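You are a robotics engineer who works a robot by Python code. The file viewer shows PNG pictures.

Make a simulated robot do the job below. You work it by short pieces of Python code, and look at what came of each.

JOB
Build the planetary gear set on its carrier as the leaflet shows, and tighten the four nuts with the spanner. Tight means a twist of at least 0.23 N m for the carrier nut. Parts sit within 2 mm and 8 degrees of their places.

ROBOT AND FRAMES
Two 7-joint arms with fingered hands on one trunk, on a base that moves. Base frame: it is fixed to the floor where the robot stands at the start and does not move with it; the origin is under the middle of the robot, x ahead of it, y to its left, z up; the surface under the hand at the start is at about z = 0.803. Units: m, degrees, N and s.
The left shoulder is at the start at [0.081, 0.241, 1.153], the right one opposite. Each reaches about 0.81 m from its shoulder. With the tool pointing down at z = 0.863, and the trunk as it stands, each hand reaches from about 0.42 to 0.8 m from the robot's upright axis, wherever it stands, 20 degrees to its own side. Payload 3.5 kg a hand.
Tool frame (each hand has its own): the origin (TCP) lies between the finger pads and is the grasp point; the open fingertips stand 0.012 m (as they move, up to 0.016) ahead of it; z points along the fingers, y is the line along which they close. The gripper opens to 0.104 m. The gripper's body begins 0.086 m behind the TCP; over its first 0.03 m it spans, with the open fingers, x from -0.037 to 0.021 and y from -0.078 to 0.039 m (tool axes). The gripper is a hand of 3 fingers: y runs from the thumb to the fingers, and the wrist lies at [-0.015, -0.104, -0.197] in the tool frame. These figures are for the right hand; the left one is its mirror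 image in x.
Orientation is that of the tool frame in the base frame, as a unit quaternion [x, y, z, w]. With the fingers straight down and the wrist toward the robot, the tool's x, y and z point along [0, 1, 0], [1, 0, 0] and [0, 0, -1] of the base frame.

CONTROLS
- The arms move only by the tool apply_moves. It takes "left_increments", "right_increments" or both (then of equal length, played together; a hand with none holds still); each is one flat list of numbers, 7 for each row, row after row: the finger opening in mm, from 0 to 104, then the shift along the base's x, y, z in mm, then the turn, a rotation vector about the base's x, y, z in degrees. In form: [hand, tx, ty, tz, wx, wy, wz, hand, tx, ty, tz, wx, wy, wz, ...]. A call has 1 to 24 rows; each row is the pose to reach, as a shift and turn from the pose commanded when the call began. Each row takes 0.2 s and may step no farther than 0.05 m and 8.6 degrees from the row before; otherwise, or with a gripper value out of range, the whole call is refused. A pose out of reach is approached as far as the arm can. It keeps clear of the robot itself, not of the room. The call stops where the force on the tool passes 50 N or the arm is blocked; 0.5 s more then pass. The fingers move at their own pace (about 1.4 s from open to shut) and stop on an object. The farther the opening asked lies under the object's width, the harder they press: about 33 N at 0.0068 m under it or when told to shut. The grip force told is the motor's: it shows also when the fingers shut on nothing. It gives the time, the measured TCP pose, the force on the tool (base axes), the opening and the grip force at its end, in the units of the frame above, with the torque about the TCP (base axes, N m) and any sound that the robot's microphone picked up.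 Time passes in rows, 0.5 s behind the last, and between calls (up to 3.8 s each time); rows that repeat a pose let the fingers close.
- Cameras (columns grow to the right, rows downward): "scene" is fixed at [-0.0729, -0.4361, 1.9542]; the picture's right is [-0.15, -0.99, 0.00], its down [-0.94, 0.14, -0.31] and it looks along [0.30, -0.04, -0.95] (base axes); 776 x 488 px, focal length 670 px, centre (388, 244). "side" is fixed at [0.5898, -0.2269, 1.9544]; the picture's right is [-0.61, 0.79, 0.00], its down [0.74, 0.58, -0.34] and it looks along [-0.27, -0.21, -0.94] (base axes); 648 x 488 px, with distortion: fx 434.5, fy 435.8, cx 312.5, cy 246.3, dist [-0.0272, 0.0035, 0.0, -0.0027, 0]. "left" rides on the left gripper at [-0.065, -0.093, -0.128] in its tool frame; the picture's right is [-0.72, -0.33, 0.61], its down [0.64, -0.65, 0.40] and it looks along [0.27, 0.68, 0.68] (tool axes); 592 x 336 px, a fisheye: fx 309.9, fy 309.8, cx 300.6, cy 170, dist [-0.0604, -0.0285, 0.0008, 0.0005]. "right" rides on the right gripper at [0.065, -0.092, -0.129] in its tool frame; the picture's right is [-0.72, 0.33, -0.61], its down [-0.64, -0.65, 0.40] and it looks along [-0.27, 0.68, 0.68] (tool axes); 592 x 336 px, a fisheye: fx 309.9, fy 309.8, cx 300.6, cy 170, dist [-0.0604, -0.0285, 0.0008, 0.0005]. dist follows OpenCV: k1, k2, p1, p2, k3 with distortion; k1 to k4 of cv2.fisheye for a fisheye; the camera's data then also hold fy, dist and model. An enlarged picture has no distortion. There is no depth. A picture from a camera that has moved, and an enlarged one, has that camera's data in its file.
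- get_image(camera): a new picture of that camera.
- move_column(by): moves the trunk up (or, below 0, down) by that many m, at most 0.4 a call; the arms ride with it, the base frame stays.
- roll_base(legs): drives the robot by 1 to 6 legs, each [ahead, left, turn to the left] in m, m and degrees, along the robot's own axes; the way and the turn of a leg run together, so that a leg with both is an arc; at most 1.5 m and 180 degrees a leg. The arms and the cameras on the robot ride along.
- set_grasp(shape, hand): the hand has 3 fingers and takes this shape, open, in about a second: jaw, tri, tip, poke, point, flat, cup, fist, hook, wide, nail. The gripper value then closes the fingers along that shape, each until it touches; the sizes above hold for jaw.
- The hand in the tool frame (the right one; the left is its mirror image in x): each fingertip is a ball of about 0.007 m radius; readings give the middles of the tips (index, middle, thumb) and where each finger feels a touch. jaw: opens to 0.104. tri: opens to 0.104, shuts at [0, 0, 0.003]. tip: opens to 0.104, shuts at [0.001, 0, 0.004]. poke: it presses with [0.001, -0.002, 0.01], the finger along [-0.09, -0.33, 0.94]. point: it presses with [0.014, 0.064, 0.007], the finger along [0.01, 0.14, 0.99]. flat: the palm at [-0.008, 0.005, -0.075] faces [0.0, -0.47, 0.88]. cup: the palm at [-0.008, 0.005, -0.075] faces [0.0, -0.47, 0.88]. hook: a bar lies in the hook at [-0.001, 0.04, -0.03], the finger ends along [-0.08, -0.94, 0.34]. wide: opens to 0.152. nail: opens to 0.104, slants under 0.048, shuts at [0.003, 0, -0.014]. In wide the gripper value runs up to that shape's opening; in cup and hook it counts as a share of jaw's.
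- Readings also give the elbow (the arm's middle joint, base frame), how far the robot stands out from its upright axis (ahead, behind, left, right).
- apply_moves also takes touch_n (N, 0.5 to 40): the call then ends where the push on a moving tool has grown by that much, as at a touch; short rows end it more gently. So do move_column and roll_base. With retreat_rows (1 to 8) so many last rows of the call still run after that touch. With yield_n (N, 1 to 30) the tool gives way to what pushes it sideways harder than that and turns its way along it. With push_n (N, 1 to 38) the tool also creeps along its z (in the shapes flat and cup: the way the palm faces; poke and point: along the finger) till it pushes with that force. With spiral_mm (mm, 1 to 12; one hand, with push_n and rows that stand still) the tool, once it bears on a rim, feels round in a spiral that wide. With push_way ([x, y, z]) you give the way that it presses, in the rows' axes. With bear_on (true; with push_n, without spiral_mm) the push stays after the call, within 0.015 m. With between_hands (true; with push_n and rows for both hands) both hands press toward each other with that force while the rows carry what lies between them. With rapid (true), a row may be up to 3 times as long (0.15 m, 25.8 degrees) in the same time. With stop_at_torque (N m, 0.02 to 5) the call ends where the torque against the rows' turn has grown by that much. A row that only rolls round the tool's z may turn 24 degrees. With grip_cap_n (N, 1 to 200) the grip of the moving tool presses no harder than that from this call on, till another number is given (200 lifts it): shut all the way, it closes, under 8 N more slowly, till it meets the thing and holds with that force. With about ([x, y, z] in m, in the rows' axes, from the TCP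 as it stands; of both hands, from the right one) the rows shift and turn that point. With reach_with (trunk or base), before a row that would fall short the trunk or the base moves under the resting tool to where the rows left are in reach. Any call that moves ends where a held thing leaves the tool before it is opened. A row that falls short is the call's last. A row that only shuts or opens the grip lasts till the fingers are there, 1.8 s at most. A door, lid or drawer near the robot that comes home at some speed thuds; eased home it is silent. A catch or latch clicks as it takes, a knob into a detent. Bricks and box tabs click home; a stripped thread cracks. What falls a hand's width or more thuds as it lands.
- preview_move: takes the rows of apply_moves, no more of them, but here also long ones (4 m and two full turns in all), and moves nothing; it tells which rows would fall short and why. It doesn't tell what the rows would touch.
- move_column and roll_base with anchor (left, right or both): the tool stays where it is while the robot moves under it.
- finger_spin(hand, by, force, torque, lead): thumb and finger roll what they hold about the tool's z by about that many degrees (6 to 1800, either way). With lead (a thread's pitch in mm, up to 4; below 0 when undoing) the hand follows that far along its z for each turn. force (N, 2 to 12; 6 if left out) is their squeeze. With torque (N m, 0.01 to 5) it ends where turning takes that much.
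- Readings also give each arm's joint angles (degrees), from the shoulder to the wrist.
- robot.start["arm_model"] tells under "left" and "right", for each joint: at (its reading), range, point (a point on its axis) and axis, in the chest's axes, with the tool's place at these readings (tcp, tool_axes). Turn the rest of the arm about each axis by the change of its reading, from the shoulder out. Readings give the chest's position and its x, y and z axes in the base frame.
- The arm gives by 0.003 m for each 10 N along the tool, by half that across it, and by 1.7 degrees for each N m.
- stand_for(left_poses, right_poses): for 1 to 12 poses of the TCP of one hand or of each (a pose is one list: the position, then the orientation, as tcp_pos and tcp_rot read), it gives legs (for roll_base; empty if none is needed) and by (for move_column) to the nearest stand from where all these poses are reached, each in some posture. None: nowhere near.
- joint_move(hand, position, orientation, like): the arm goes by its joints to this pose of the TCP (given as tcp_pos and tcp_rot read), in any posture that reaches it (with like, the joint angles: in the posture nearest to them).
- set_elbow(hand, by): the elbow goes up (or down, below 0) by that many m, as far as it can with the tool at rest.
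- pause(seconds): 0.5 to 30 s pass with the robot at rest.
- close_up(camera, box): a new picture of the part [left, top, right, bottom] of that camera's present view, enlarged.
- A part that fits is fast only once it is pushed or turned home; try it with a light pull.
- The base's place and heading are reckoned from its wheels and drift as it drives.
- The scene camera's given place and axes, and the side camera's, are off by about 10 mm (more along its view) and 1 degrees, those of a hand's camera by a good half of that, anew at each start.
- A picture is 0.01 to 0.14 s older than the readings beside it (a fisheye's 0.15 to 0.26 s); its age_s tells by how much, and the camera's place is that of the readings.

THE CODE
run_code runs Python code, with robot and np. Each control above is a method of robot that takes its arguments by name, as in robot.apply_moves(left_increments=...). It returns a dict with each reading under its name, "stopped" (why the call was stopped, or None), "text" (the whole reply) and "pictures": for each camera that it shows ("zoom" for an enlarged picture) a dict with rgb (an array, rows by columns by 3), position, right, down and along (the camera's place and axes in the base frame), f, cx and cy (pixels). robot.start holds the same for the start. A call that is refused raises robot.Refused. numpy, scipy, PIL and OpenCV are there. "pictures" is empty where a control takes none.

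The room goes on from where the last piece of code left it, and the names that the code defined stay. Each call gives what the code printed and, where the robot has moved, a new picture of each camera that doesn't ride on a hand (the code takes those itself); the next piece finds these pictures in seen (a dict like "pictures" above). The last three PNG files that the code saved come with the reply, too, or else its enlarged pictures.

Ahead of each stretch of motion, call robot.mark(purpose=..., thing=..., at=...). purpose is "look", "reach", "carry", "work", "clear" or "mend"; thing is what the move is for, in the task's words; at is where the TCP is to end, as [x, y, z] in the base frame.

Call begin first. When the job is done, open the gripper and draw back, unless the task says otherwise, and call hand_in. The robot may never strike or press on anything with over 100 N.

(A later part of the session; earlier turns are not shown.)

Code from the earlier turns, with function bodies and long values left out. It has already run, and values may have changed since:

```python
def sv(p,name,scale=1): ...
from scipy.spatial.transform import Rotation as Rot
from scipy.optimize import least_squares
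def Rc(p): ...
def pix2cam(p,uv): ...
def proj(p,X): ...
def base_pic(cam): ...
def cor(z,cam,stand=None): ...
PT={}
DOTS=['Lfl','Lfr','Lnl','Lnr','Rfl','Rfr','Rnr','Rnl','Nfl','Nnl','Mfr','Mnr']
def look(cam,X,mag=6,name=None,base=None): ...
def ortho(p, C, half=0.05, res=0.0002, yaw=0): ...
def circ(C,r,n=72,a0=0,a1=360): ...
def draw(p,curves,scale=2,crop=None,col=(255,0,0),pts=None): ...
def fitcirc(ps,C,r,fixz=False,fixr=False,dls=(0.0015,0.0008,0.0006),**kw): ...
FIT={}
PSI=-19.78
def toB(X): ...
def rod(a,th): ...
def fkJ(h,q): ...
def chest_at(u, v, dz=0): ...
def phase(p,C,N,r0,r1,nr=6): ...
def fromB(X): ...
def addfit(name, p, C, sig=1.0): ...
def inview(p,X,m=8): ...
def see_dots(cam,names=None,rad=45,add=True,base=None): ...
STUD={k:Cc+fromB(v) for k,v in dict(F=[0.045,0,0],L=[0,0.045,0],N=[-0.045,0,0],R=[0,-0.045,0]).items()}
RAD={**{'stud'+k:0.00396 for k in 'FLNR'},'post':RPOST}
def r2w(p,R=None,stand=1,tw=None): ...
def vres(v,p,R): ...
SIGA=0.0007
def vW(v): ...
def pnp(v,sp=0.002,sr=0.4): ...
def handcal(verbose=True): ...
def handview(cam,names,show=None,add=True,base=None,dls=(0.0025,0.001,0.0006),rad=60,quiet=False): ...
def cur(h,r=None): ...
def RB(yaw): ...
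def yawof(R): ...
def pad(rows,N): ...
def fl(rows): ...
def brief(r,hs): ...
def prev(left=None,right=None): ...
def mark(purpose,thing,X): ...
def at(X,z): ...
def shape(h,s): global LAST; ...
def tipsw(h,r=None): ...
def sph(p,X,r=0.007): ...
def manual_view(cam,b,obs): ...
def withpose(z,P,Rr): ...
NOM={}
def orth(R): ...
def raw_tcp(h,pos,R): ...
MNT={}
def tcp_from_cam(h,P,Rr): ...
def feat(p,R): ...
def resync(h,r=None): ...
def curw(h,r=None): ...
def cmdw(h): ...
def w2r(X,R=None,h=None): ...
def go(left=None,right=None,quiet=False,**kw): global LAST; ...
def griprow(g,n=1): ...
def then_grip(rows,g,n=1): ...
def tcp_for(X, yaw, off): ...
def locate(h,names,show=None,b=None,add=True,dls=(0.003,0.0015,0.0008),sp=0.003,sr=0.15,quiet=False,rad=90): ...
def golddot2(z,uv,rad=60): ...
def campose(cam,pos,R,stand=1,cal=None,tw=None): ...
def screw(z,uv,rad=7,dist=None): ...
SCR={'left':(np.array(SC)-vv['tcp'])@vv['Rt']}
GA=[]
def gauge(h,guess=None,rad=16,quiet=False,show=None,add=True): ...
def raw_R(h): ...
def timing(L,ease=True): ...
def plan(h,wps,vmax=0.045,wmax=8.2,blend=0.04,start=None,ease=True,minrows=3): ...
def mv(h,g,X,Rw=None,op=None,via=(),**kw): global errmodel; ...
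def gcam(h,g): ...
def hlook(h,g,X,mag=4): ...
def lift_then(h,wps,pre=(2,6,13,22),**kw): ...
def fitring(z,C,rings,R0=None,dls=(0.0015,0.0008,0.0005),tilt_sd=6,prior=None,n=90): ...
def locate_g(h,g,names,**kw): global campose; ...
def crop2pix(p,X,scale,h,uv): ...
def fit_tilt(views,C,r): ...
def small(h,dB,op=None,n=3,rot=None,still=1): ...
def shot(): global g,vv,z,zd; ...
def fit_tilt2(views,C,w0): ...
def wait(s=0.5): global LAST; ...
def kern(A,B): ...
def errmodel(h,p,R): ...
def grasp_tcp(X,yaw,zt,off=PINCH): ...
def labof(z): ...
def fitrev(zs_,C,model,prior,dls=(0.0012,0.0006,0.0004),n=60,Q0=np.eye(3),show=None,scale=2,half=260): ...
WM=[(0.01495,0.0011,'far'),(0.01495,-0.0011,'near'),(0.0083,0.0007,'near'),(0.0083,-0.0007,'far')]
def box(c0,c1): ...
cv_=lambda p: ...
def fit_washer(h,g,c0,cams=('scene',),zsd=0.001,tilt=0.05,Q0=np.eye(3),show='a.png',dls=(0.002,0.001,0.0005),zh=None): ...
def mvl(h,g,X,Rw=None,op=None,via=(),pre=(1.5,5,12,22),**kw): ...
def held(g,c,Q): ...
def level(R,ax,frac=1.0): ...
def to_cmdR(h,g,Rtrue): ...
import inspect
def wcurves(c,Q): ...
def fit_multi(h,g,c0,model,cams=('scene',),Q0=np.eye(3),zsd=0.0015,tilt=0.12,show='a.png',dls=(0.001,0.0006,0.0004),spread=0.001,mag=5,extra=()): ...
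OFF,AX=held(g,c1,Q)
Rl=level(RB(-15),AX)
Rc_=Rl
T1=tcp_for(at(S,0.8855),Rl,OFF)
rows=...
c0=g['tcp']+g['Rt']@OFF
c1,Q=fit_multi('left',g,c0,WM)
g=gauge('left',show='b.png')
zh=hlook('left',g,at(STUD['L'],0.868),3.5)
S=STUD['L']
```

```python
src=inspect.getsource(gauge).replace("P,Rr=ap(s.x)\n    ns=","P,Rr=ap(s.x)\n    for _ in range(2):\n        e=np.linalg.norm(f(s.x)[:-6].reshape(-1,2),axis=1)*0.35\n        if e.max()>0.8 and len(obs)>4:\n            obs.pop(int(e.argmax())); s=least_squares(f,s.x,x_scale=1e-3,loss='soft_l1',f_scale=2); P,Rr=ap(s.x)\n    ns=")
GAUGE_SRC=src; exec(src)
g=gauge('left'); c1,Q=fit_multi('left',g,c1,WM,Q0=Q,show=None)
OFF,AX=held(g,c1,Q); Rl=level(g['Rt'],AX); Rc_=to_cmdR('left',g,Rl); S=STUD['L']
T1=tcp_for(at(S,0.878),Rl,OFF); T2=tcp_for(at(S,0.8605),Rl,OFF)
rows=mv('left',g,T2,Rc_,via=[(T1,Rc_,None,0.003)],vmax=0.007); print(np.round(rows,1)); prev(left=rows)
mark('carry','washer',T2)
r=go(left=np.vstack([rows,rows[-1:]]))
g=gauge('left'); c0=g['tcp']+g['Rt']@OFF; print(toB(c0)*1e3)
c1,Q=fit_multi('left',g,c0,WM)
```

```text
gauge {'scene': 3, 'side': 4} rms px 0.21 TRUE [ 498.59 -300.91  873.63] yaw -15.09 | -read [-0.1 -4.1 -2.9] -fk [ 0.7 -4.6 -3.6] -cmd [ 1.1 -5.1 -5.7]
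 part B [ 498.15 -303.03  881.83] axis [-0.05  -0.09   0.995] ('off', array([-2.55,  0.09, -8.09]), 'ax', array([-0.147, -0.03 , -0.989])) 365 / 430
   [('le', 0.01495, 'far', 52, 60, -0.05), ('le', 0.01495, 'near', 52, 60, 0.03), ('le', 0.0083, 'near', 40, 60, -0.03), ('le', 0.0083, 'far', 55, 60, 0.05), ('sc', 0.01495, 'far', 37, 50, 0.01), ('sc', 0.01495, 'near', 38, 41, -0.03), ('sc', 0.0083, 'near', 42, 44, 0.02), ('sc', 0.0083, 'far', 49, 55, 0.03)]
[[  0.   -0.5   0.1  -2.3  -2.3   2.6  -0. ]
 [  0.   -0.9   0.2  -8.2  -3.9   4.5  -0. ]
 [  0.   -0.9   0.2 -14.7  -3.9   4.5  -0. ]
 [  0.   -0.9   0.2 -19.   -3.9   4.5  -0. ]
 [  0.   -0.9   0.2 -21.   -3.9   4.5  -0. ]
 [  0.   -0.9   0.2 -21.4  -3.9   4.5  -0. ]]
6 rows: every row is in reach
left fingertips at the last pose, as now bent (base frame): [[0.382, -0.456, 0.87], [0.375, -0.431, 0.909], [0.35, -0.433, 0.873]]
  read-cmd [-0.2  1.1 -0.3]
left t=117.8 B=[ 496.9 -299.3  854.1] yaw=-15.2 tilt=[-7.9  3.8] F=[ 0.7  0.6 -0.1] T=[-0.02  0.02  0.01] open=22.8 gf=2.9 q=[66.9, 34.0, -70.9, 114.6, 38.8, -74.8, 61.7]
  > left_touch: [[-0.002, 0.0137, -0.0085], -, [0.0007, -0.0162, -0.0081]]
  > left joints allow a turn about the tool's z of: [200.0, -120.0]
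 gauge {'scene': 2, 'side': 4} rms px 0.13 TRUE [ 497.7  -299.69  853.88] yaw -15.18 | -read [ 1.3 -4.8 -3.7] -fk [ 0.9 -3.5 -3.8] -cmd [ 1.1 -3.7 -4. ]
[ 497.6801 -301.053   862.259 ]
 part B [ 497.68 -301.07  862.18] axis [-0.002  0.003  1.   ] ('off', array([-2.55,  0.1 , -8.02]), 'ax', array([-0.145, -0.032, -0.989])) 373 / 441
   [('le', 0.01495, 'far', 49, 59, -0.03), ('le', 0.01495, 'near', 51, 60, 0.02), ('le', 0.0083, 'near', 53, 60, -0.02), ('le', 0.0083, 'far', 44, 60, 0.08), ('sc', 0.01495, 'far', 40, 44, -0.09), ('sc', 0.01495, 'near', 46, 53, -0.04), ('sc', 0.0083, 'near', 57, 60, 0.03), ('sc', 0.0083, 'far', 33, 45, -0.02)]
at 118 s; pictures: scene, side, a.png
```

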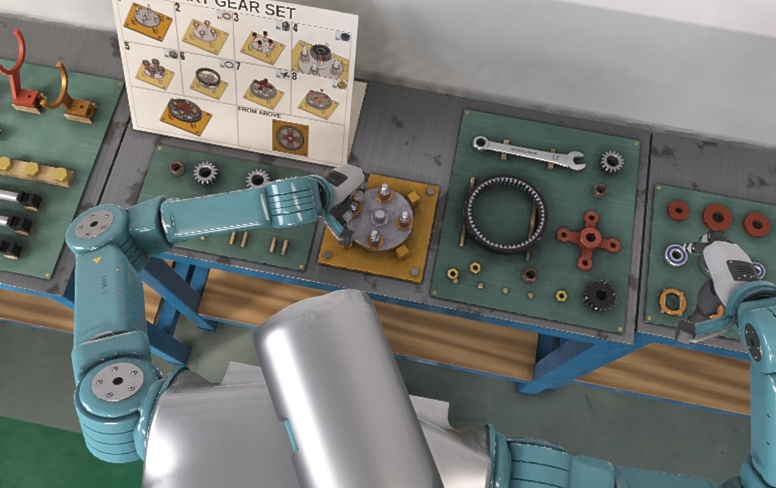

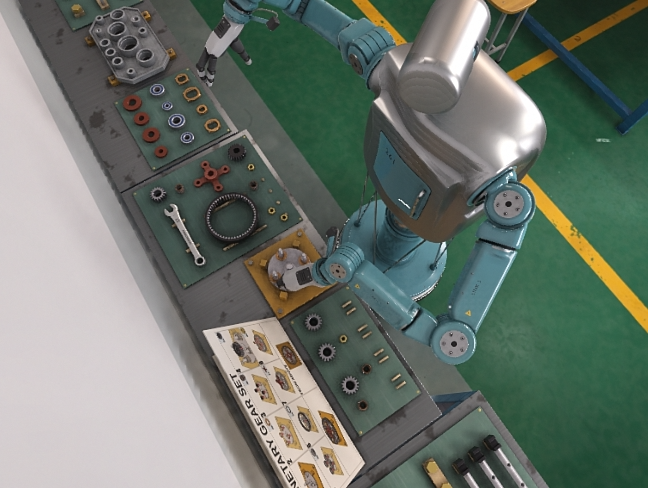

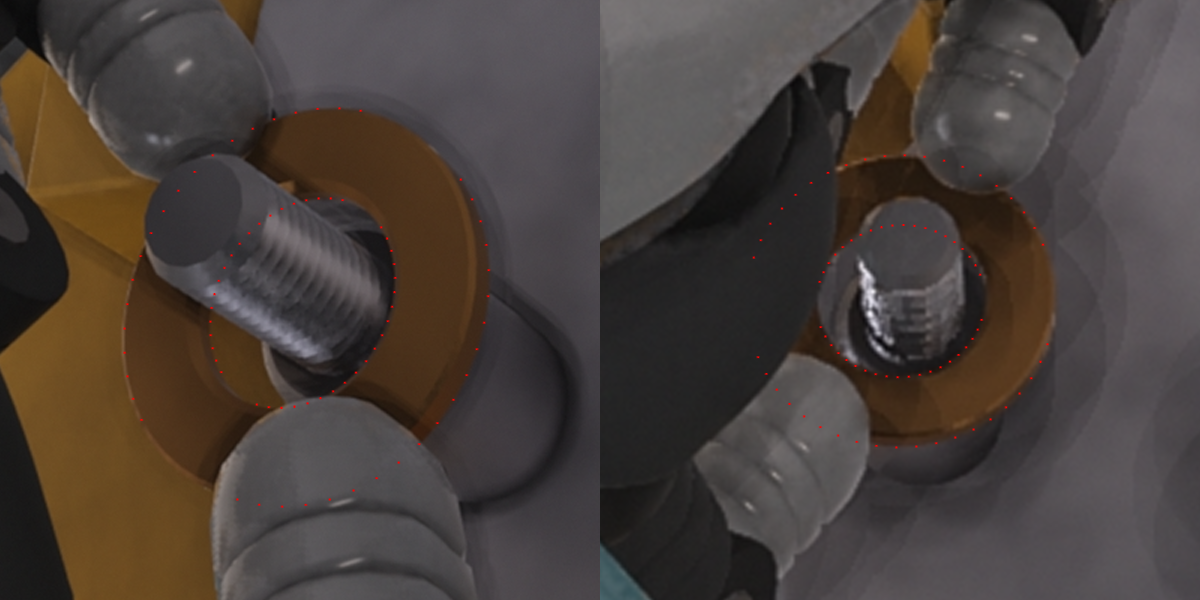

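```python
OFF,AX=held(g,c1,Q)
d=[(0,-0.9,-1),(0,-0.9,-2),(0,-0.9,-3),(0,-0.9,-4),(0,-0.9,-5.1),(0,-0.9,-6.3),(0,-0.9,-7.6),(0,-0.9,-9)]
mark('carry','washer',g['tcp']+fromB(d[-1])/1000)
r=go(left=np.array([[0,*fromB(x),0,0,0] for x in d]))
g=gauge('left'); c0=g['tcp']+g['Rt']@OFF; print(toB(c0)*1e3)
c1,Q=fit_multi('left',g,c0,WM)
```

```text
read-cmd [ 0.8 -0.1 -2.4]
left t=119.7 B=[ 498.  -301.4  843. ] yaw=-15.2 tilt=[-7.9  3.8] F=[-0.  -0.9  0.5] T=[-0.01 -0.    0.  ] open=22.8 gf=3.0 q=[65.9, 33.8, -71.4, 113.8, 37.6, -73.8, 61.7]
  > left_touch: [[-0.0019, 0.0128, -0.0093], -, [-0.0002, -0.0167, -0.0078]]
  > left joints allow a turn about the tool's z of: [200.0, -120.0]
 gauge {'scene': 2, 'side': 4} rms px 0.08 TRUE [ 497.52 -300.68  844.15] yaw -15.15 | -read [ 0.1 -3.7 -2.4] -fk [ 0.5 -4.  -3.9] -cmd [ 0.9 -3.8 -4.8]
[ 497.5031 -302.0678  852.4484]
 part B [ 496.99 -302.44  853.24] axis [ 0.021 -0.022  1.   ] ('off', array([-3.15, -0.33, -8.71]), 'ax', array([-0.163, -0.004, -0.987])) 372 / 451
   [('le', 0.01495, 'far', 52, 59, -0.02), ('le', 0.01495, 'near', 43, 59, -0.04), ('le', 0.0083, 'near', 54, 60, 0.05), ('le', 0.0083, 'far', 42, 60, 0.04), ('sc', 0.01495, 'far', 40, 45, -0.01), ('sc', 0.01495, 'near', 36, 49, -0.16), ('sc', 0.0083, 'near', 59, 60, 0.05), ('sc', 0.0083, 'far', 46, 59, -0.02)]
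at 120 s; pictures: scene, side, a.png
```

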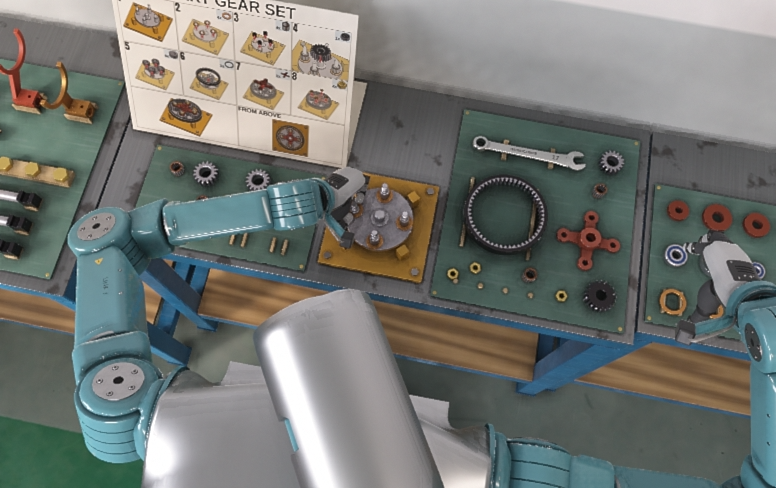

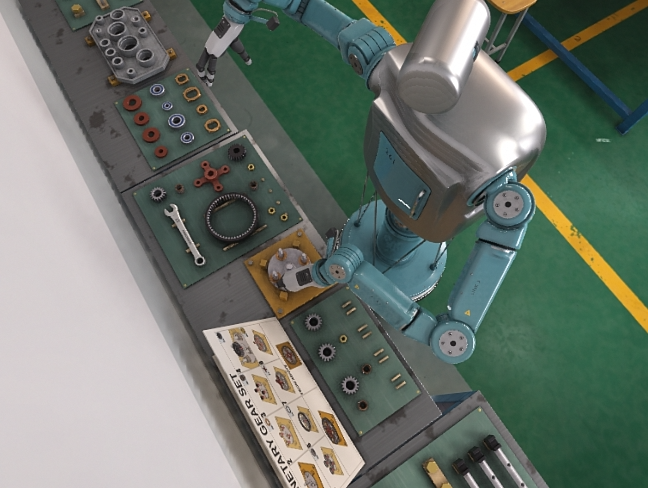

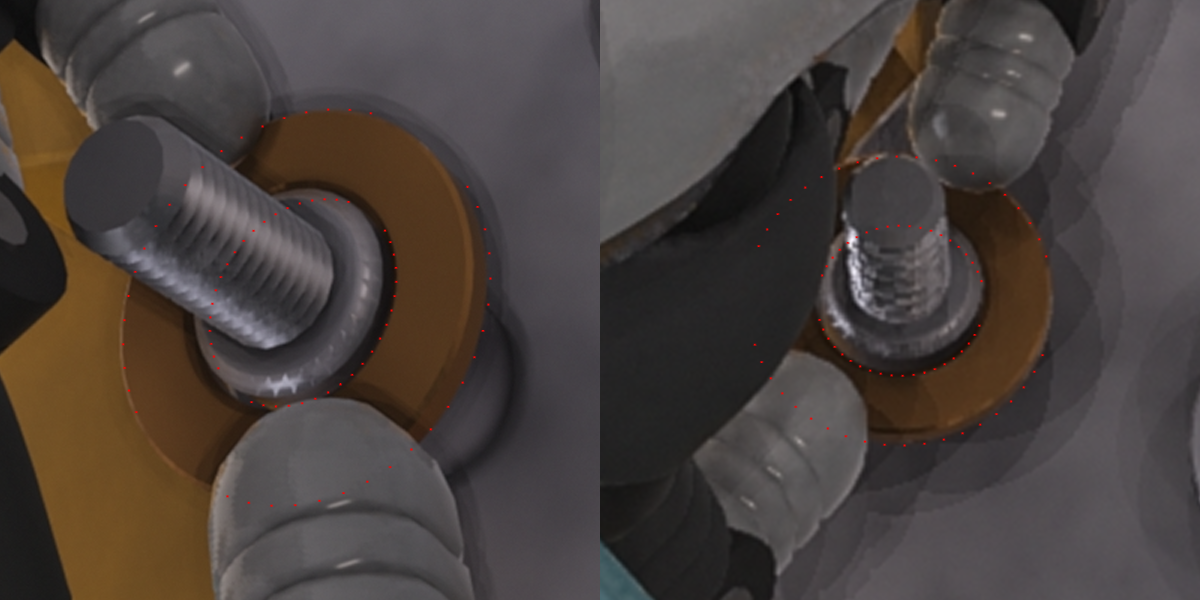

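```python
print(SCR['left']*1e3); print(MNT['left'],MNT.get('right'))
SCR['right']=SCR['left']*[-1,1,1]
gr=gauge('right',rad=30,show='a.png',add=False)
```

```text
[[  20.1961    1.7652 -116.2403]
 [  -4.504     1.4374 -116.1325]
 [  -4.4388  -23.5834 -133.875 ]
 [  20.289   -23.0316 -134.2794]]
[array([-0.0674, -0.0905, -0.1329]), array([[-0.7158,  0.6445,  0.2687],
       [-0.3342, -0.6541,  0.6786],
       [ 0.6131,  0.396 ,  0.6836]])] [array([ 0.065 , -0.0923, -0.1284]), array([[-0.7247, -0.6389, -0.2582],
       [ 0.3266, -0.6484,  0.6877],
       [-0.6068,  0.4141,  0.6785]])]
 gauge {'scene': 3, 'side': 4} rms px 0.26 TRUE [ 388.14 -803.39 1081.36] yaw 1.07 | -read [ 0.8 -5.5 -4. ] -fk [ 0.3 -4.5 -4.2] -cmd [ 0.8 -5.5 -4. ]
at 120 s; pictures: a.png
```

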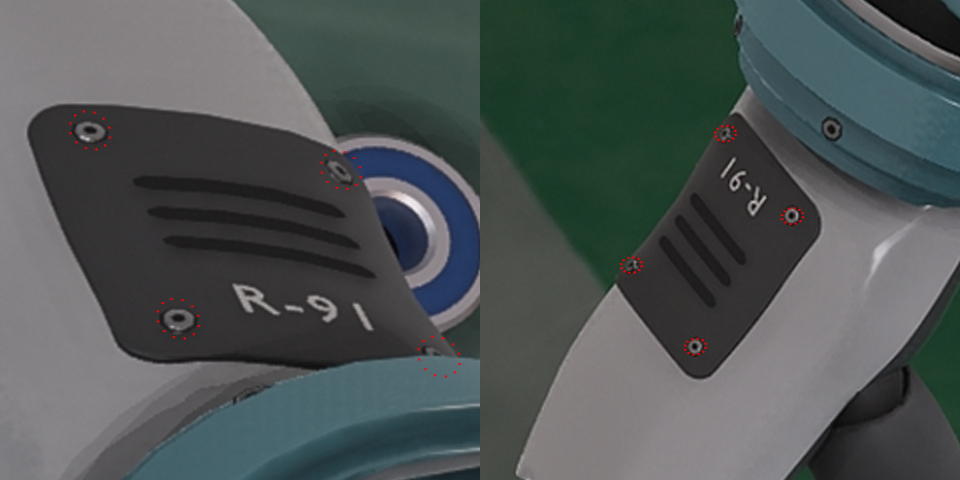

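```python
GA.append(gr)
BEAR={'b1':fromB([0.5265,0.0447,0.822]),'b2':fromB([0.4698,-0.0216,0.822]),'b3':fromB([0.6404,-0.7351,0.822]),'b4':fromB([0.4519,-0.6291,0.822])}
JP={'left':np.array([0.0003,0.0005,0.004]),'right':np.array([-0.0003,0.0005,0.004])}
mark('clear','washer',at(g['tcp'],0.895))
r=go(left=griprow(41,2),quiet=True)
p0=g['tcp']; Tl=grasp_tcp(BEAR['b2'],-60,0.862,JP['left']); Tr=grasp_tcp(BEAR['b4'],60,0.846,JP['right'])
rl=plan('left',[(at(p0,0.872),None,41,0.01),(at(p0,0.902),None,41,0.02),(at(Tl,0.89),-60,41,0.03),(Tl,-60,41)])
rr=plan('right',[(at(Tr,0.92),55,45,0.06),(Tr,60,38)])
print(len(rl),len(rr)); prev(left=rl,right=rr)
mark('reach','needle bearing',Tl)
r=go(left=rl,right=rr)
shape('left','jaw')
g=gauge('left'); gr=gauge('right',show='b.png')
zs=look('scene',fromB([0.4976,-0.3473,0.84])); sv(draw(zs,[circ(at(STUD[k],0.8352),0.015,36) for k in 'NFRL'],1.3),'c.png')
sv(base_pic('right'),'a.png',2)
```

```text
11 11
11 rows: every row is in reach
left fingertips at the last pose, as now bent (base frame): [[0.438, -0.2, 0.879], [0.442, -0.167, 0.913], [0.428, -0.144, 0.88]]
right fingertips at the last pose, as now bent (base frame): [[0.254, -0.7, 0.847], [0.265, -0.712, 0.846], [0.168, -0.78, 0.848]]
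  read-cmd [-1.2  2.1 -1. ]
  read-cmd [ 1.1 -0.7  1.5]
left t=123.8 B=[468.1 -19.2 861. ] yaw=-59.7 tilt=[-0.3 -0.1] F=[-0.8 -0.7 -0.4] T=[-0.06 -0.01 -0.02] open=42.1 gf=0.1 q=[59.6, 75.4, -59.8, 101.3, 105.4, -54.7, -46.7]
right t=123.8 B=[ 452.5 -630.1  847.5] yaw=60.0 tilt=[-0.3  0.3] F=[ 0.4 -0.7 -0.4] T=[-0.02  0.   -0.04] open=35.8 gf=0.1 q=[-49.3, 116.0, 29.8, 114.9, 113.3, -21.9, -34.6]
  > left joints allow a turn about the tool's z of: [150.0, -180.0]
  > right joints allow a turn about the tool's z of: [0.0, -110.0]
left t=124.7 B=[468.1 -19.3 861.2] yaw=-59.7 tilt=[-0.3 -0.1] F=[0.5 0.3 0.6] T=[ 0.01 -0.04  0.01] open=95.5 gf=0.0 q=[59.7, 75.4, -59.8, 101.3, 105.3, -54.7, -46.6]
[[-0.0059, 0.0559, 0.0035], [0.0107, 0.0529, 0.0051], [-0.0015, -0.0579, 0.0022]]
 gauge {'scene': 4, 'side': 4} rms px 0.14 TRUE [468.66 -19.01 860.94] yaw -59.82 | -read [ 2.7 -4.6 -3.9] -fk [ 1.9 -4.8 -4.7] -cmd [ 1.5 -2.6 -4.6]
 gauge {'scene': 4, 'side': 4} rms px 0.07 TRUE [ 453.15 -630.2   848.58] yaw 59.96 | -read [ 1.1 -4.6 -2.7] -fk [ 1.1 -5.4 -4.7] -cmd [ 2.2 -5.1 -1. ]
at 125 s; pictures: scene, side, b.png, c.png, a.png
```

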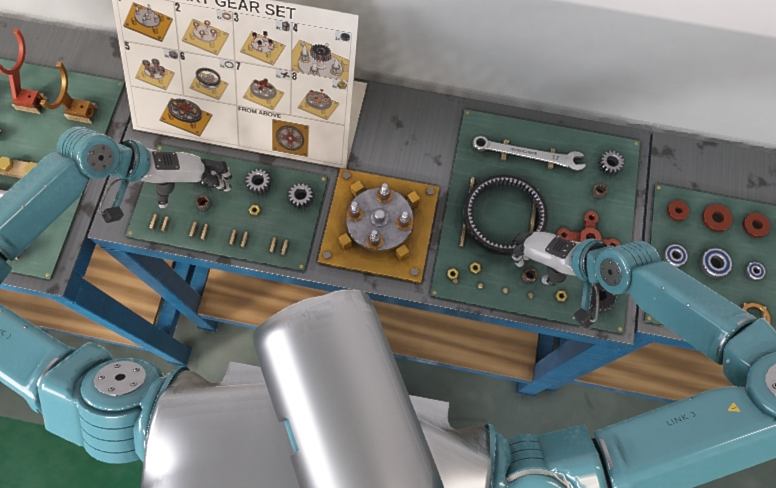

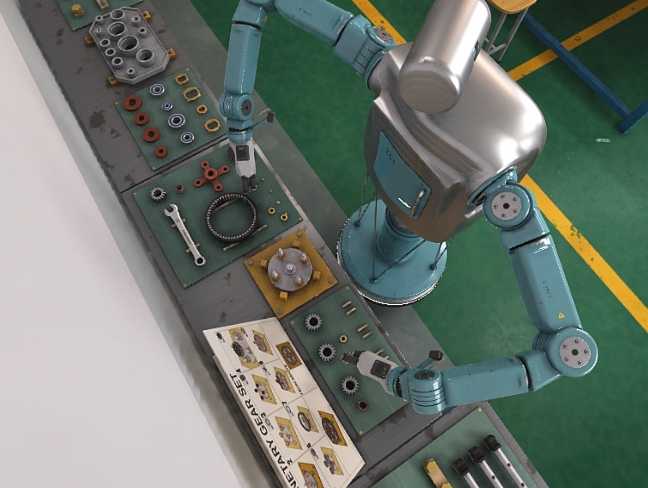

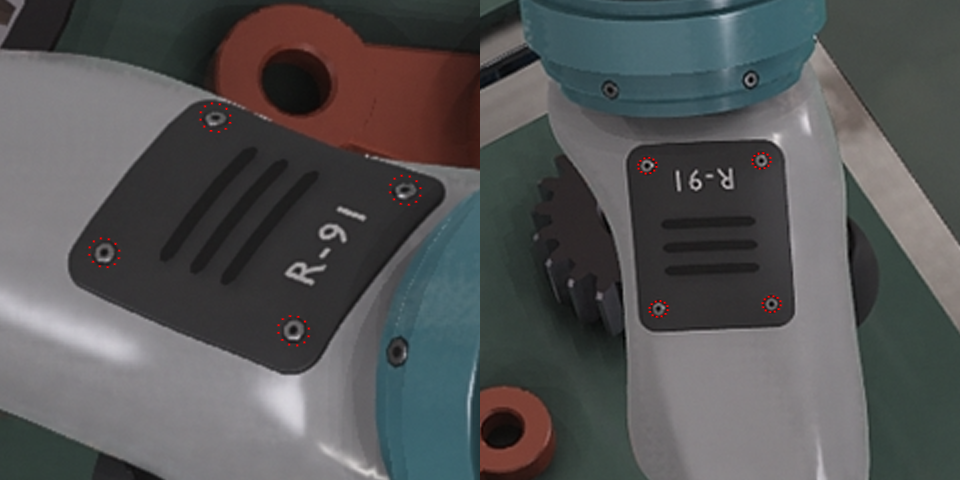

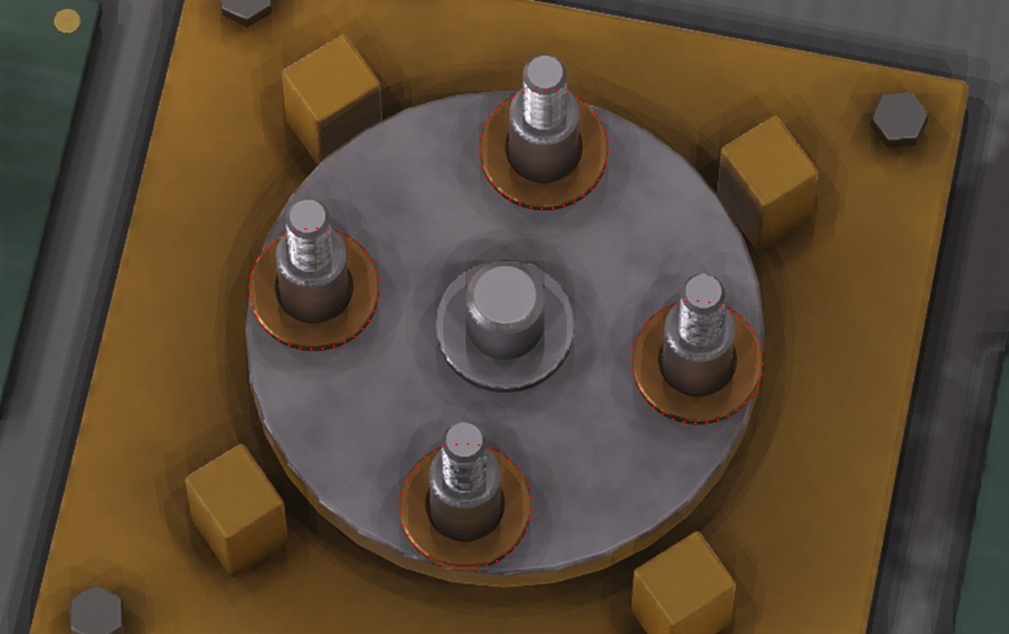

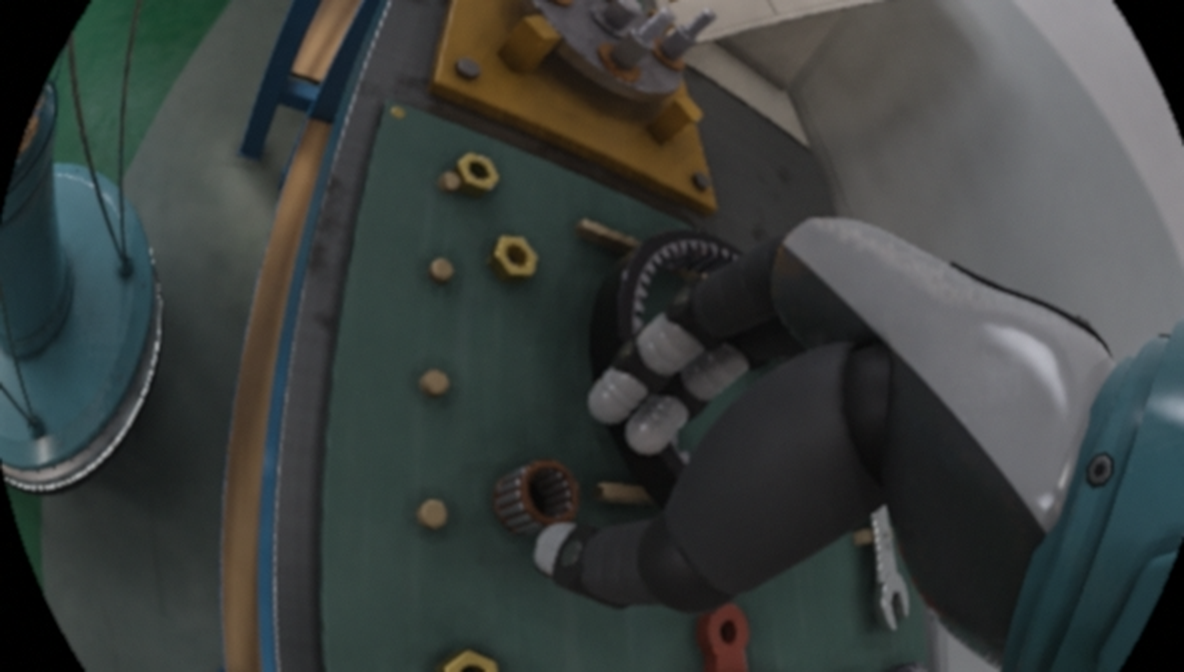

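```python
print({k:(np.round(toB(v)*1e3,1).tolist(),RAD.get(k)) for k,v in PT.items()}); print(DOTS)
print(NOM, SIGA)
b=base_pic('right'); p=withpose(cor(b,'right'),*gcam('right',gr))
sv(draw(p,[circ(X,RAD.get(k,0.003),16) for k,X in PT.items() if inview(p,X,2)],2.5),'a.png')
```

```text
{'Lfl': ([565.4, 94.7, 803.7], None), 'Lfr': ([565.3, -225.6, 803.8], None), 'Lnl': ([389.8, 94.8, 803.7], None), 'Lnr': ([389.8, -225.6, 803.7], None), 'Mfr': ([685.1, 213.5, 803.7], None), 'Mnr': ([285.0, 213.5, 803.7], None), 'Nfl': ([674.9, -847.8, 803.7], None), 'Nnl': ([419.7, -847.9, 803.7], None), 'Rfl': ([759.7, -468.8, 803.7], None), 'Rfr': ([759.7, -798.9, 803.7], None), 'Rnr': ([389.8, -799.1, 803.7], None), 'Rnl': ([389.8, -468.9, 803.7], None), 'studF': ([542.5, -347.3, 879.3], 0.00396), 'studL': ([497.7, -302.4, 879.3], 0.00396), 'studN': ([452.7, -347.3, 879.3], 0.00396), 'studR': ([497.6, -392.2, 879.3], 0.00396), 'post': ([497.5, -347.3, 854.6], np.float64(0.006985875020559488)), 'w1': ([417.8, 46.8, 813.5], None), 'w2': ([417.8, -28.0, 813.4], None), 'w3': ([417.9, -102.8, 813.3], None), 'w4': ([417.8, -177.6, 813.3], None), 'pl1': ([526.7, -11.4, 822.4], None), 'pl2': ([531.2, -110.6, 822.4], None), 'pl3': ([519.0, -194.3, 822.4], None), 'pl4': ([702.1, -751.9, 822.3], None), 'n1': ([476.3, -117.0, 811.6], 0.00525), 'n2': ([447.6, -532.2, 811.5], 0.00525), 'n3': ([428.3, -494.7, 811.5], 0.00525), 'n4': ([426.7, -689.7, 811.7], 0.00525), 'sun': ([437.7, -754.9, 822.8], None), 'spider': ([540.7, -726.0, 824.9], None), 'w4t': ([417.8, -177.6, 814.8], 0.0149)}
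['Lfl', 'Lfr', 'Lnl', 'Lnr', 'Rfl', 'Rfr', 'Rnr', 'Rnl', 'Nfl', 'Nnl', 'Mfr', 'Mnr']
{'left': (array([-0.065 , -0.0923, -0.1284]), array([[-0.7193,  0.6396,  0.2712],
       [-0.324 , -0.654 ,  0.6835],
       [ 0.6147,  0.4037,  0.6777]])), 'right': (array([ 0.065 , -0.0923, -0.1284]), array([[-0.7201, -0.6395, -0.2693],
       [ 0.3243, -0.6533,  0.6841],
       [-0.6133,  0.4053,  0.6779]]))} 0.0007
at 125 s; pictures: a.png
```

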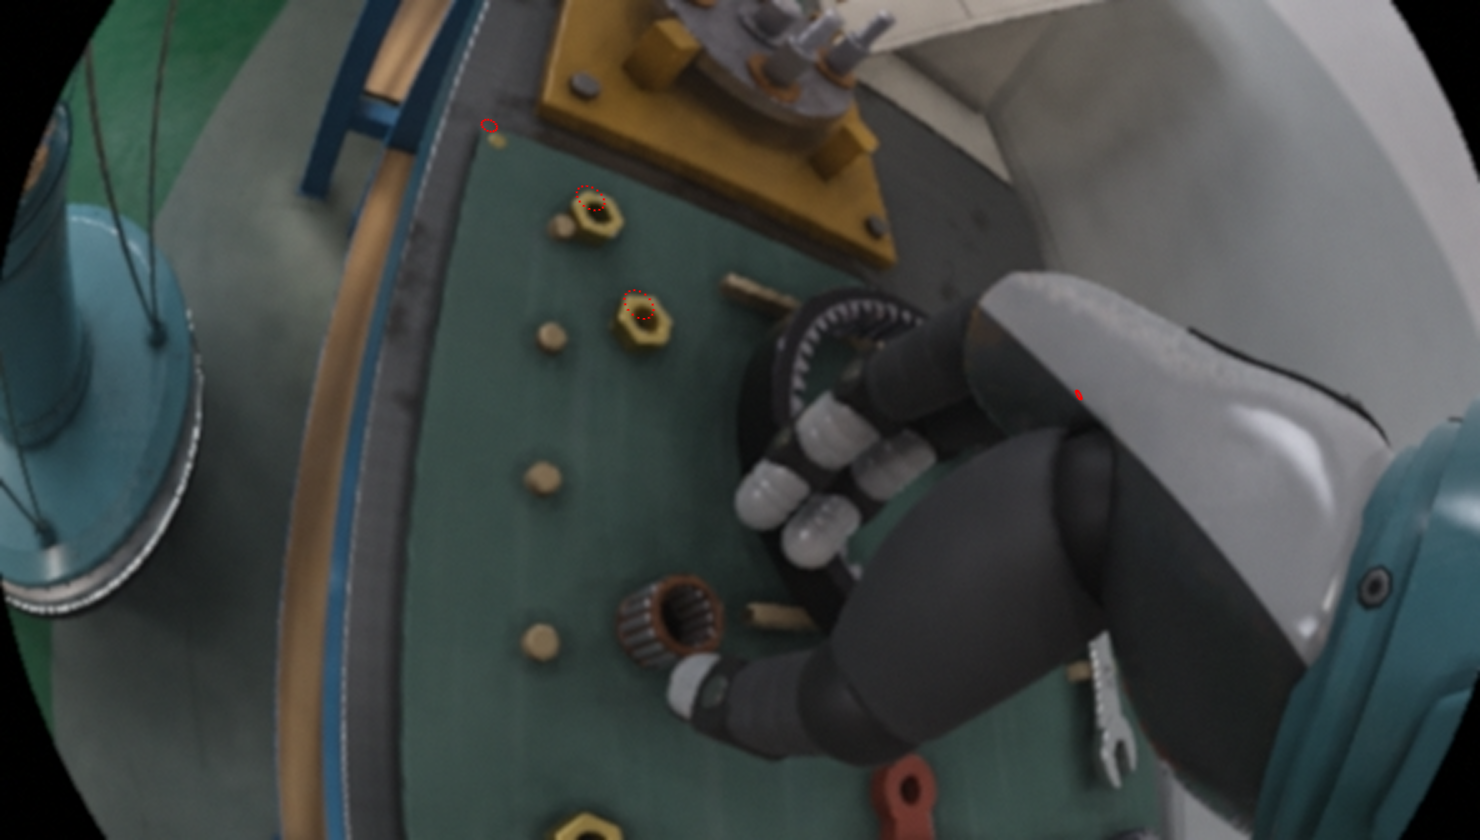

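```python
C=fromB([0.45,-0.56,0.812])
sv(np.hstack([ortho(look('scene',C,2.5),C,0.13,0.0004,PSI),ortho(look('side',C,2.5),C,0.13,0.0004,PSI)]),'a.png')
tiles=[]
for X in [fromB([0.42,-0.50,0.81]),fromB([0.435,-0.60,0.815]),fromB([0.54,-0.68,0.812]),fromB([0.4976,-0.40,0.85])]:
    z=hlook('right',gr,X,4); tiles.append(z['rgb'])
print([t.shape for t in tiles])
sv(np.vstack([np.hstack(tiles[:2]),np.hstack(tiles[2:])]),'b.png')
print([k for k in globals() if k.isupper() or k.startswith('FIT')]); print({k:v for k,v in FIT.items()})
```

```text
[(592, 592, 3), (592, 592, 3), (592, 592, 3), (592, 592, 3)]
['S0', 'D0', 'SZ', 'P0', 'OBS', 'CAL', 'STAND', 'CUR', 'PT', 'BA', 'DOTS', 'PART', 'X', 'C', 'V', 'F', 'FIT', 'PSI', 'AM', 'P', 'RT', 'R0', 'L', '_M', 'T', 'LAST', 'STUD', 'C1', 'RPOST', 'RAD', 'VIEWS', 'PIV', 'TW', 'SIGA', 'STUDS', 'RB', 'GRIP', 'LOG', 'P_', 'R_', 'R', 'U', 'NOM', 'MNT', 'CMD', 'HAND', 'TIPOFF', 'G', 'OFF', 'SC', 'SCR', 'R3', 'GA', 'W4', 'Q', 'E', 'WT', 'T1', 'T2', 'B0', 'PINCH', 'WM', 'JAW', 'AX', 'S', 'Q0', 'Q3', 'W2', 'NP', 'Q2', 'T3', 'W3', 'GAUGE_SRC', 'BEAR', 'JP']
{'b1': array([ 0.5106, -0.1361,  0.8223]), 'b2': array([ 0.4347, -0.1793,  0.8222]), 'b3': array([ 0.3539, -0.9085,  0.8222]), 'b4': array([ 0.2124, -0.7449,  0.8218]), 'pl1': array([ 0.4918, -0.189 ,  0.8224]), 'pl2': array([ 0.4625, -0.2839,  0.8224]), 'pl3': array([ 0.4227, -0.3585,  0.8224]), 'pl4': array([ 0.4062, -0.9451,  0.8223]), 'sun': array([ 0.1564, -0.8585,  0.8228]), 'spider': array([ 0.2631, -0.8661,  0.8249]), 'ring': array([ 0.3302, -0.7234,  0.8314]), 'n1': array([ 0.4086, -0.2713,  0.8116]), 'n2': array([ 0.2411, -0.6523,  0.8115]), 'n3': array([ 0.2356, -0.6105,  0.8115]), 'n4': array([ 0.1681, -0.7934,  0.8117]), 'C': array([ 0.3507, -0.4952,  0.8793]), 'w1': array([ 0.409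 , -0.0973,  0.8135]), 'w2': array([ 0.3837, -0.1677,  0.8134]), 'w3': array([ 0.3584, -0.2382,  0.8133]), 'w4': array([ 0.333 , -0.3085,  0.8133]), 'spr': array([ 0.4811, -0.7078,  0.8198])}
at 125 s; pictures: a.png, b.png
```

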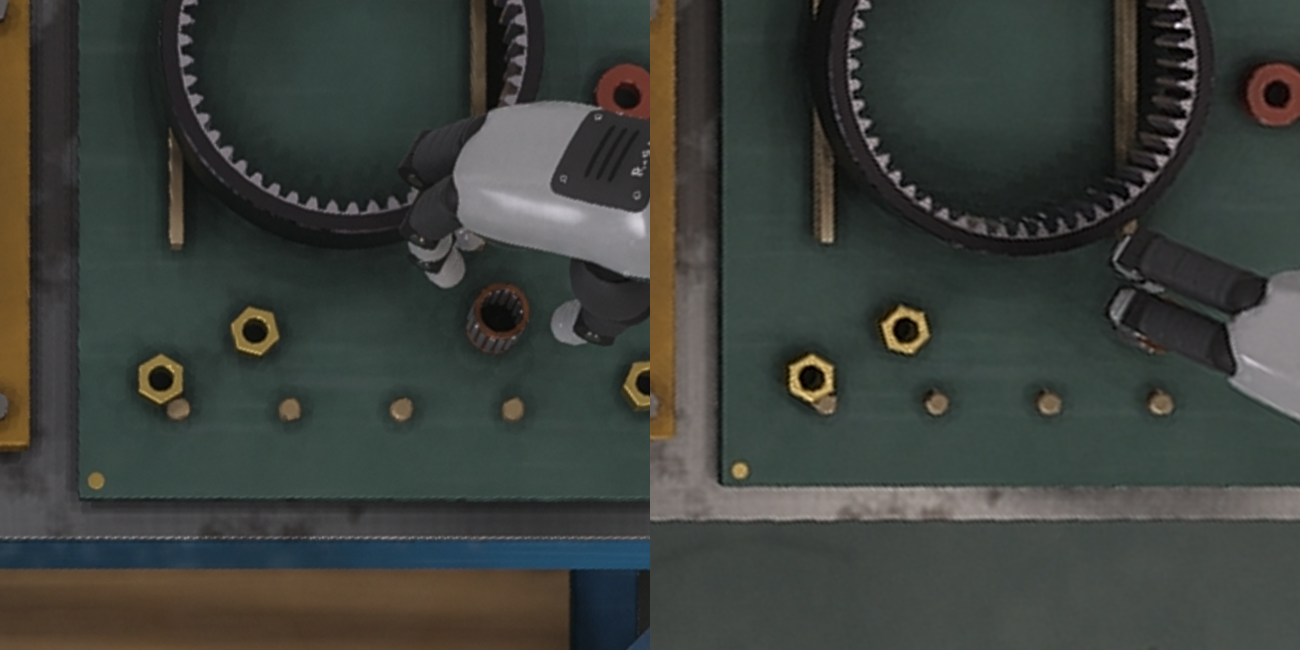

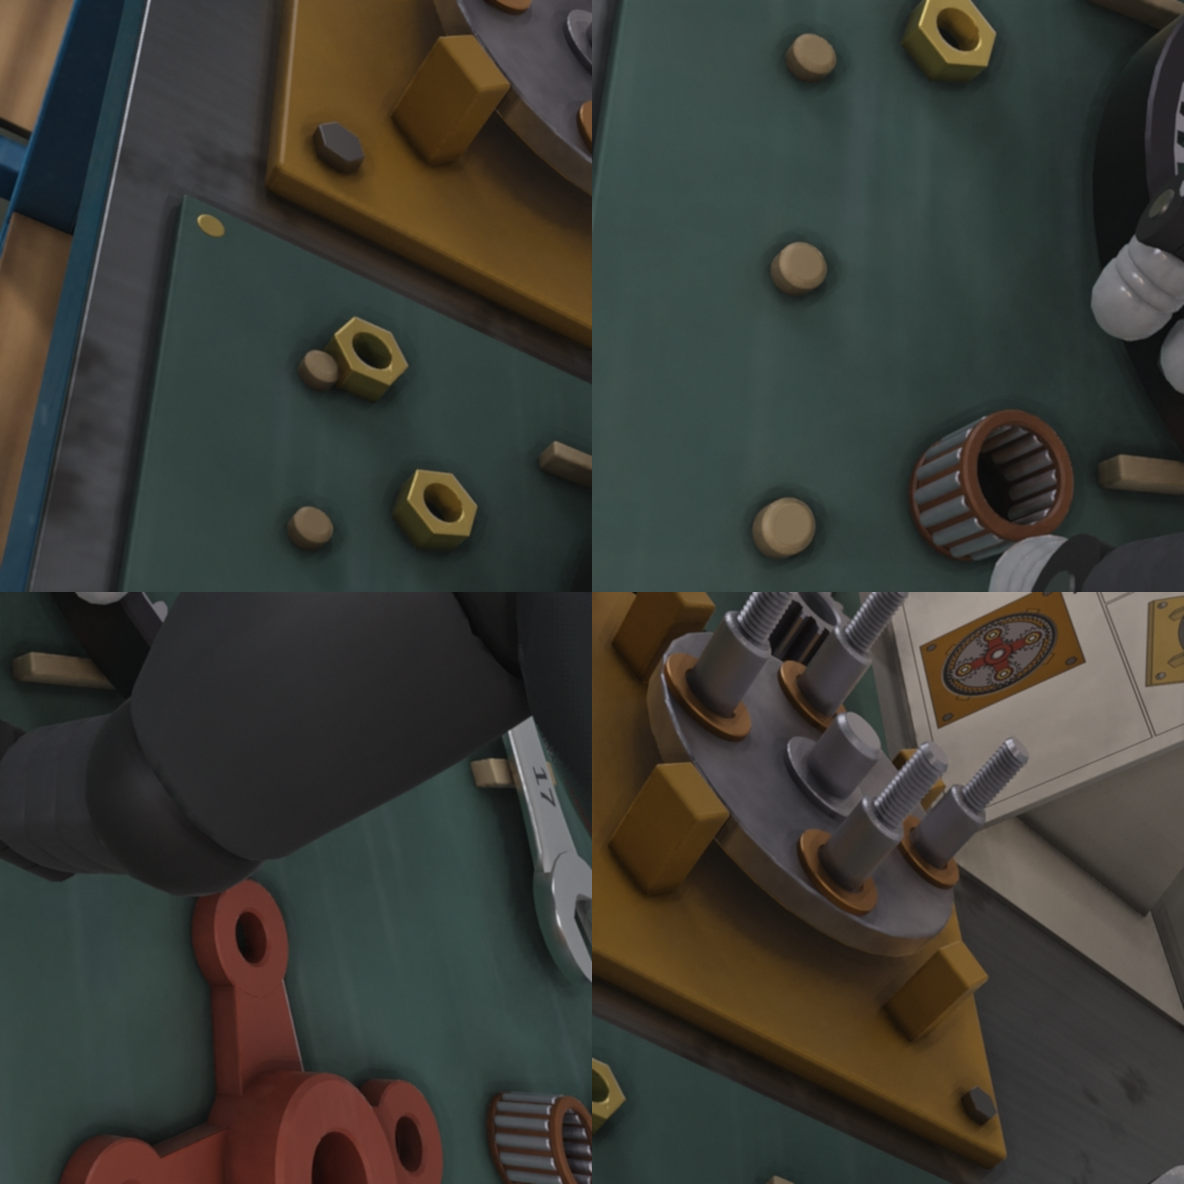

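```python
PT['b4']=FIT['b4']; RAD['b4']=0.0108; PT['b2']=FIT['b2']; RAD['b2']=0.0108
Zs=[hlook('right',gr,X,4) for X in [fromB([0.42,-0.50,0.81]),fromB([0.435,-0.60,0.815]),fromB([0.54,-0.68,0.812]),fromB([0.4976,-0.40,0.85])]]
man=[('Rnl',0,(210.5,225)),('n3',0,(372,349)),('n2',0,(443,501)),('n2',1,(366.5,29.5)),('b4',1,(425,476)),('studR',3,(342,163)),('studF',3,(425,158)),('post',3,(268,143))]
RV=[]
def solve_mnt(h,views,sp=0.004):
    P0_,R0m=NOM[h]
    def ap(x): return P0_+x[:3],R0m@Rot.from_rotvec(x[3:6]).as_matrix()
    def f(x):
        p,R=ap(x); res=[]
        for i,v in enumerate(views):
            t=v['g']['tcp']+x[6+6*i:9+6*i]; Rt=Rot.from_rotvec(x[9+6*i:12+6*i]).as_matrix()@v['g']['Rt']
            res+=list(vres(v,t+Rt@p,Rt@R)/SIGA)+list(x[6+6*i:9+6*i]/0.0002)+list(x[9+6*i:12+6*i]/np.radians(0.06))
        return np.r_[res,x[:3]/sp]
    s=least_squares(f,np.zeros(6+6*len(views)),x_scale=1e-3,loss='soft_l1',f_scale=2); p,R=ap(s.x); p=p; R=orth(R)
    for v in views:
        Pc=v['g']['tcp']+v['g']['Rt']@p
        print(dict(zip(v['names'],np.round(np.linalg.norm(vres(v,Pc,v['g']['Rt']@R).reshape(-1,3),axis=1)*np.linalg.norm(np.array(v['X'])-Pc,axis=1)*1e3,2).tolist())))
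    print('mount',np.round(p*1e3,2),np.round(np.degrees(s.x[3:6]),2)); return [p,R]
print(np.round(Rc(Zs[0])-gcam('right',gr)[1],4), {k:Zs[0][k] for k in('f','cx','cy')})
v=dict(g=gr,names=[m[0] for m in man],X=[PT[m[0]] for m in man],d=[pix2cam(Zs[m[1]],np.array(m[2],float))[0] for m in man])
MNT['right']=solve_mnt('right',[v])
```

```text
[[0. 0. 0.]
 [0. 0. 0.]
 [0. 0. 0.]] {'f': 1024.9, 'cx': 583.2, 'cy': 643.4}
{'Rnl': 0.26, 'n3': 0.47, 'n2': 0.31, 'b4': 0.45, 'studR': 0.51, 'studF': 0.31, 'post': 0.46}
mount [  70.03  -94.97 -132.29] [ 0.8  -0.37  0.26]
at 125 s; pictures: 690_zoom.png, 692_zoom.png, 694_zoom.png
```

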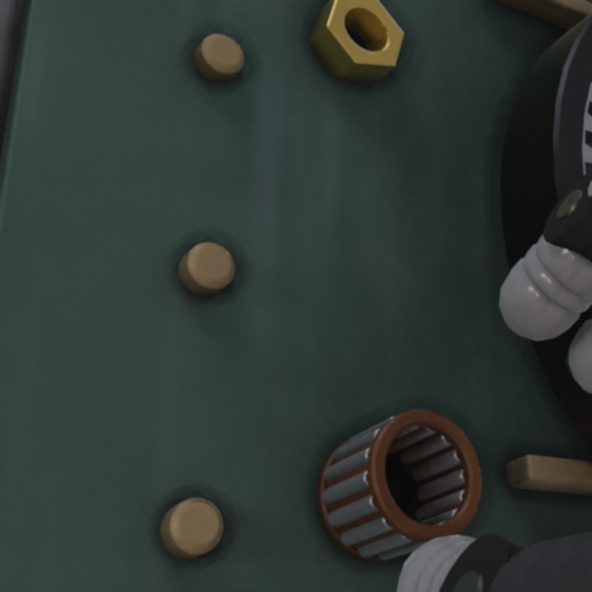

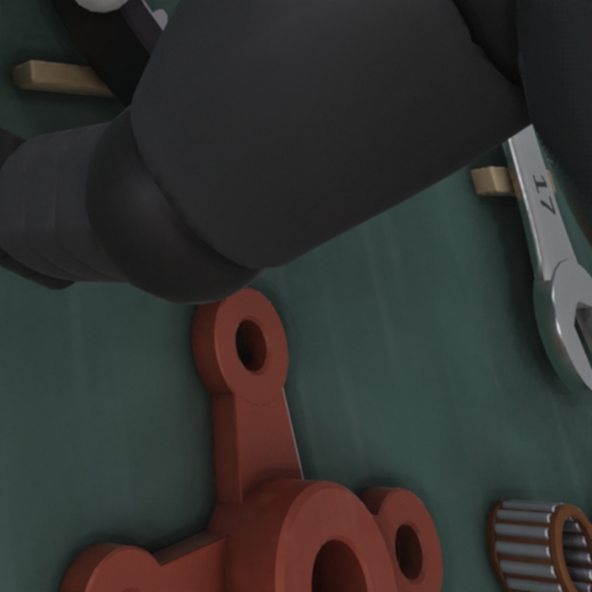

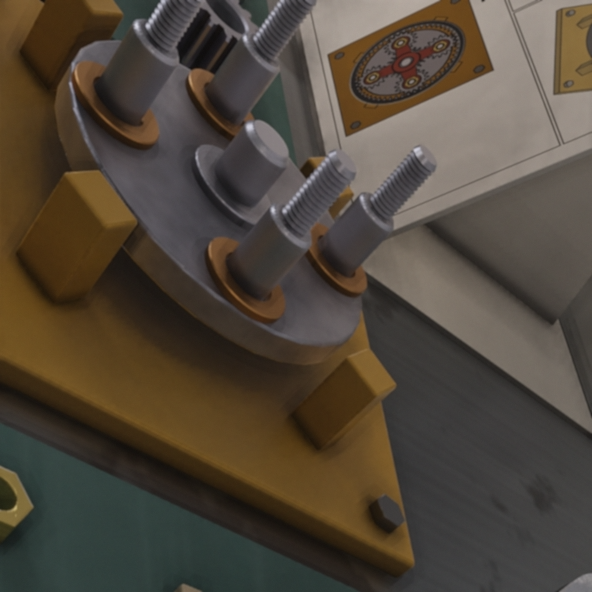

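```python
def cal_view(h,g,names):
    obs=[]; b=base_pic(h)
    for n in names:
        z=withpose(look(h,PT[n],6,base=b),*gcam(h,g)); u=proj(z,PT[n])[0]
        if not(15<u[0]<577 and 15<u[1]<577): print(n,'out'); continue
        if n in DOTS:
            res=golddot2(z,u,60); uv=res[0]
        else:
            Xm,r_,q=fitcirc([z],PT[n],RAD[n],fixz=True,dls=(0.001,0.0006,0.0004)); print(n,round(r_*1e3,2),q)
            if q[2]<0.55: continue
            uv=proj(z,Xm)[0]
        obs.append((n,pix2cam(z,uv)[0]))
    return dict(g=g,names=[o[0] for o in obs],X=[PT[o[0]] for o in obs],d=[o[1] for o in obs])
gr=gauge('right',add=False)
RV=[cal_view('right',gr,['Rnl','n3','n2','b4','studR','studF','post'])]
MNT['right']=solve_mnt('right',RV)
BM=[(0.01085,0,'far'),(0.0083,-0.0003,'near'),(0.0083,-0.0003,'far'),(0.0108,-0.0192,'near')]
cb4,Qb=fit_multi('right',gr,BEAR['b4'],BM,zsd=0.0005,tilt=0.01,show='a.png',spread=0.0005)
cb2,Qb=fit_multi('left',g,BEAR['b2'],BM,zsd=0.0005,tilt=0.01,show='b.png',spread=0.0005)
```

```text
gauge {'scene': 4, 'side': 4} rms px 0.11 TRUE [ 453.14 -630.24  848.57] yaw 59.96 | -read [ 1.  -4.6 -2.7] -fk [ 1.1 -5.4 -4.7] -cmd [ 2.2 -5.2 -1. ]
n3 5.26 (72, 0.028, 1.0)
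n2 5.28 (72, 0.019, 0.99)
b4 11.04 (71, 0.041, 0.89)
studR 4.41 (63, 0.125, 0.73)
studF 4.61 (55, 0.15, 0.71)
post 7.22 (66, 0.121, 0.76)
{'Rnl': 0.08, 'n3': 0.08, 'n2': 0.19, 'b4': 0.07, 'studR': 0.15, 'studF': 0.24, 'post': 0.32}
mount [  71.67  -94.95 -133.53] [ 0.42 -0.24  0.15]
 part B [ 451.86 -629.04  822.15] axis [-0.033 -0.002  0.999] ('off', array([ 1.69,  0.53, 26.42]), 'ax', array([ 0.028, -0.024, -0.999])) 444 / 480
   [('ri', 0.01085, 'far', 60, 60, -0.06), ('ri', 0.0083, 'near', 59, 60, 0.03), ('ri', 0.0083, 'far', 56, 60, 0.04), ('ri', 0.0108, 'near', 37, 60, -0.07), ('sc', 0.01085, 'far', 60, 60, 0.03), ('sc', 0.0083, 'near', 60, 60, 0.01), ('sc', 0.0083, 'far', 56, 60, 0.01), ('sc', 0.0108, 'near', 56, 60, 0.0)]
 part B [469.7  -21.66 822.64] axis [-0.015  0.006  1.   ] ('off', array([-0.43,  2.66, 38.32]), 'ax', array([-0.01 , -0.009, -1.   ])) 431 / 480
   [('le', 0.01085, 'far', 60, 60, 0.01), ('le', 0.0083, 'near', 59, 60, -0.01), ('le', 0.0083, 'far', 44, 60, 0.1), ('le', 0.0108, 'near', 45, 60, 0.05), ('sc', 0.01085, 'far', 60, 60, -0.01), ('sc', 0.0083, 'near', 59, 60, 0.06), ('sc', 0.0083, 'far', 52, 60, 0.04), ('sc', 0.0108, 'near', 52, 60, 0.05)]
at 125 s; pictures: a.png, b.png
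```

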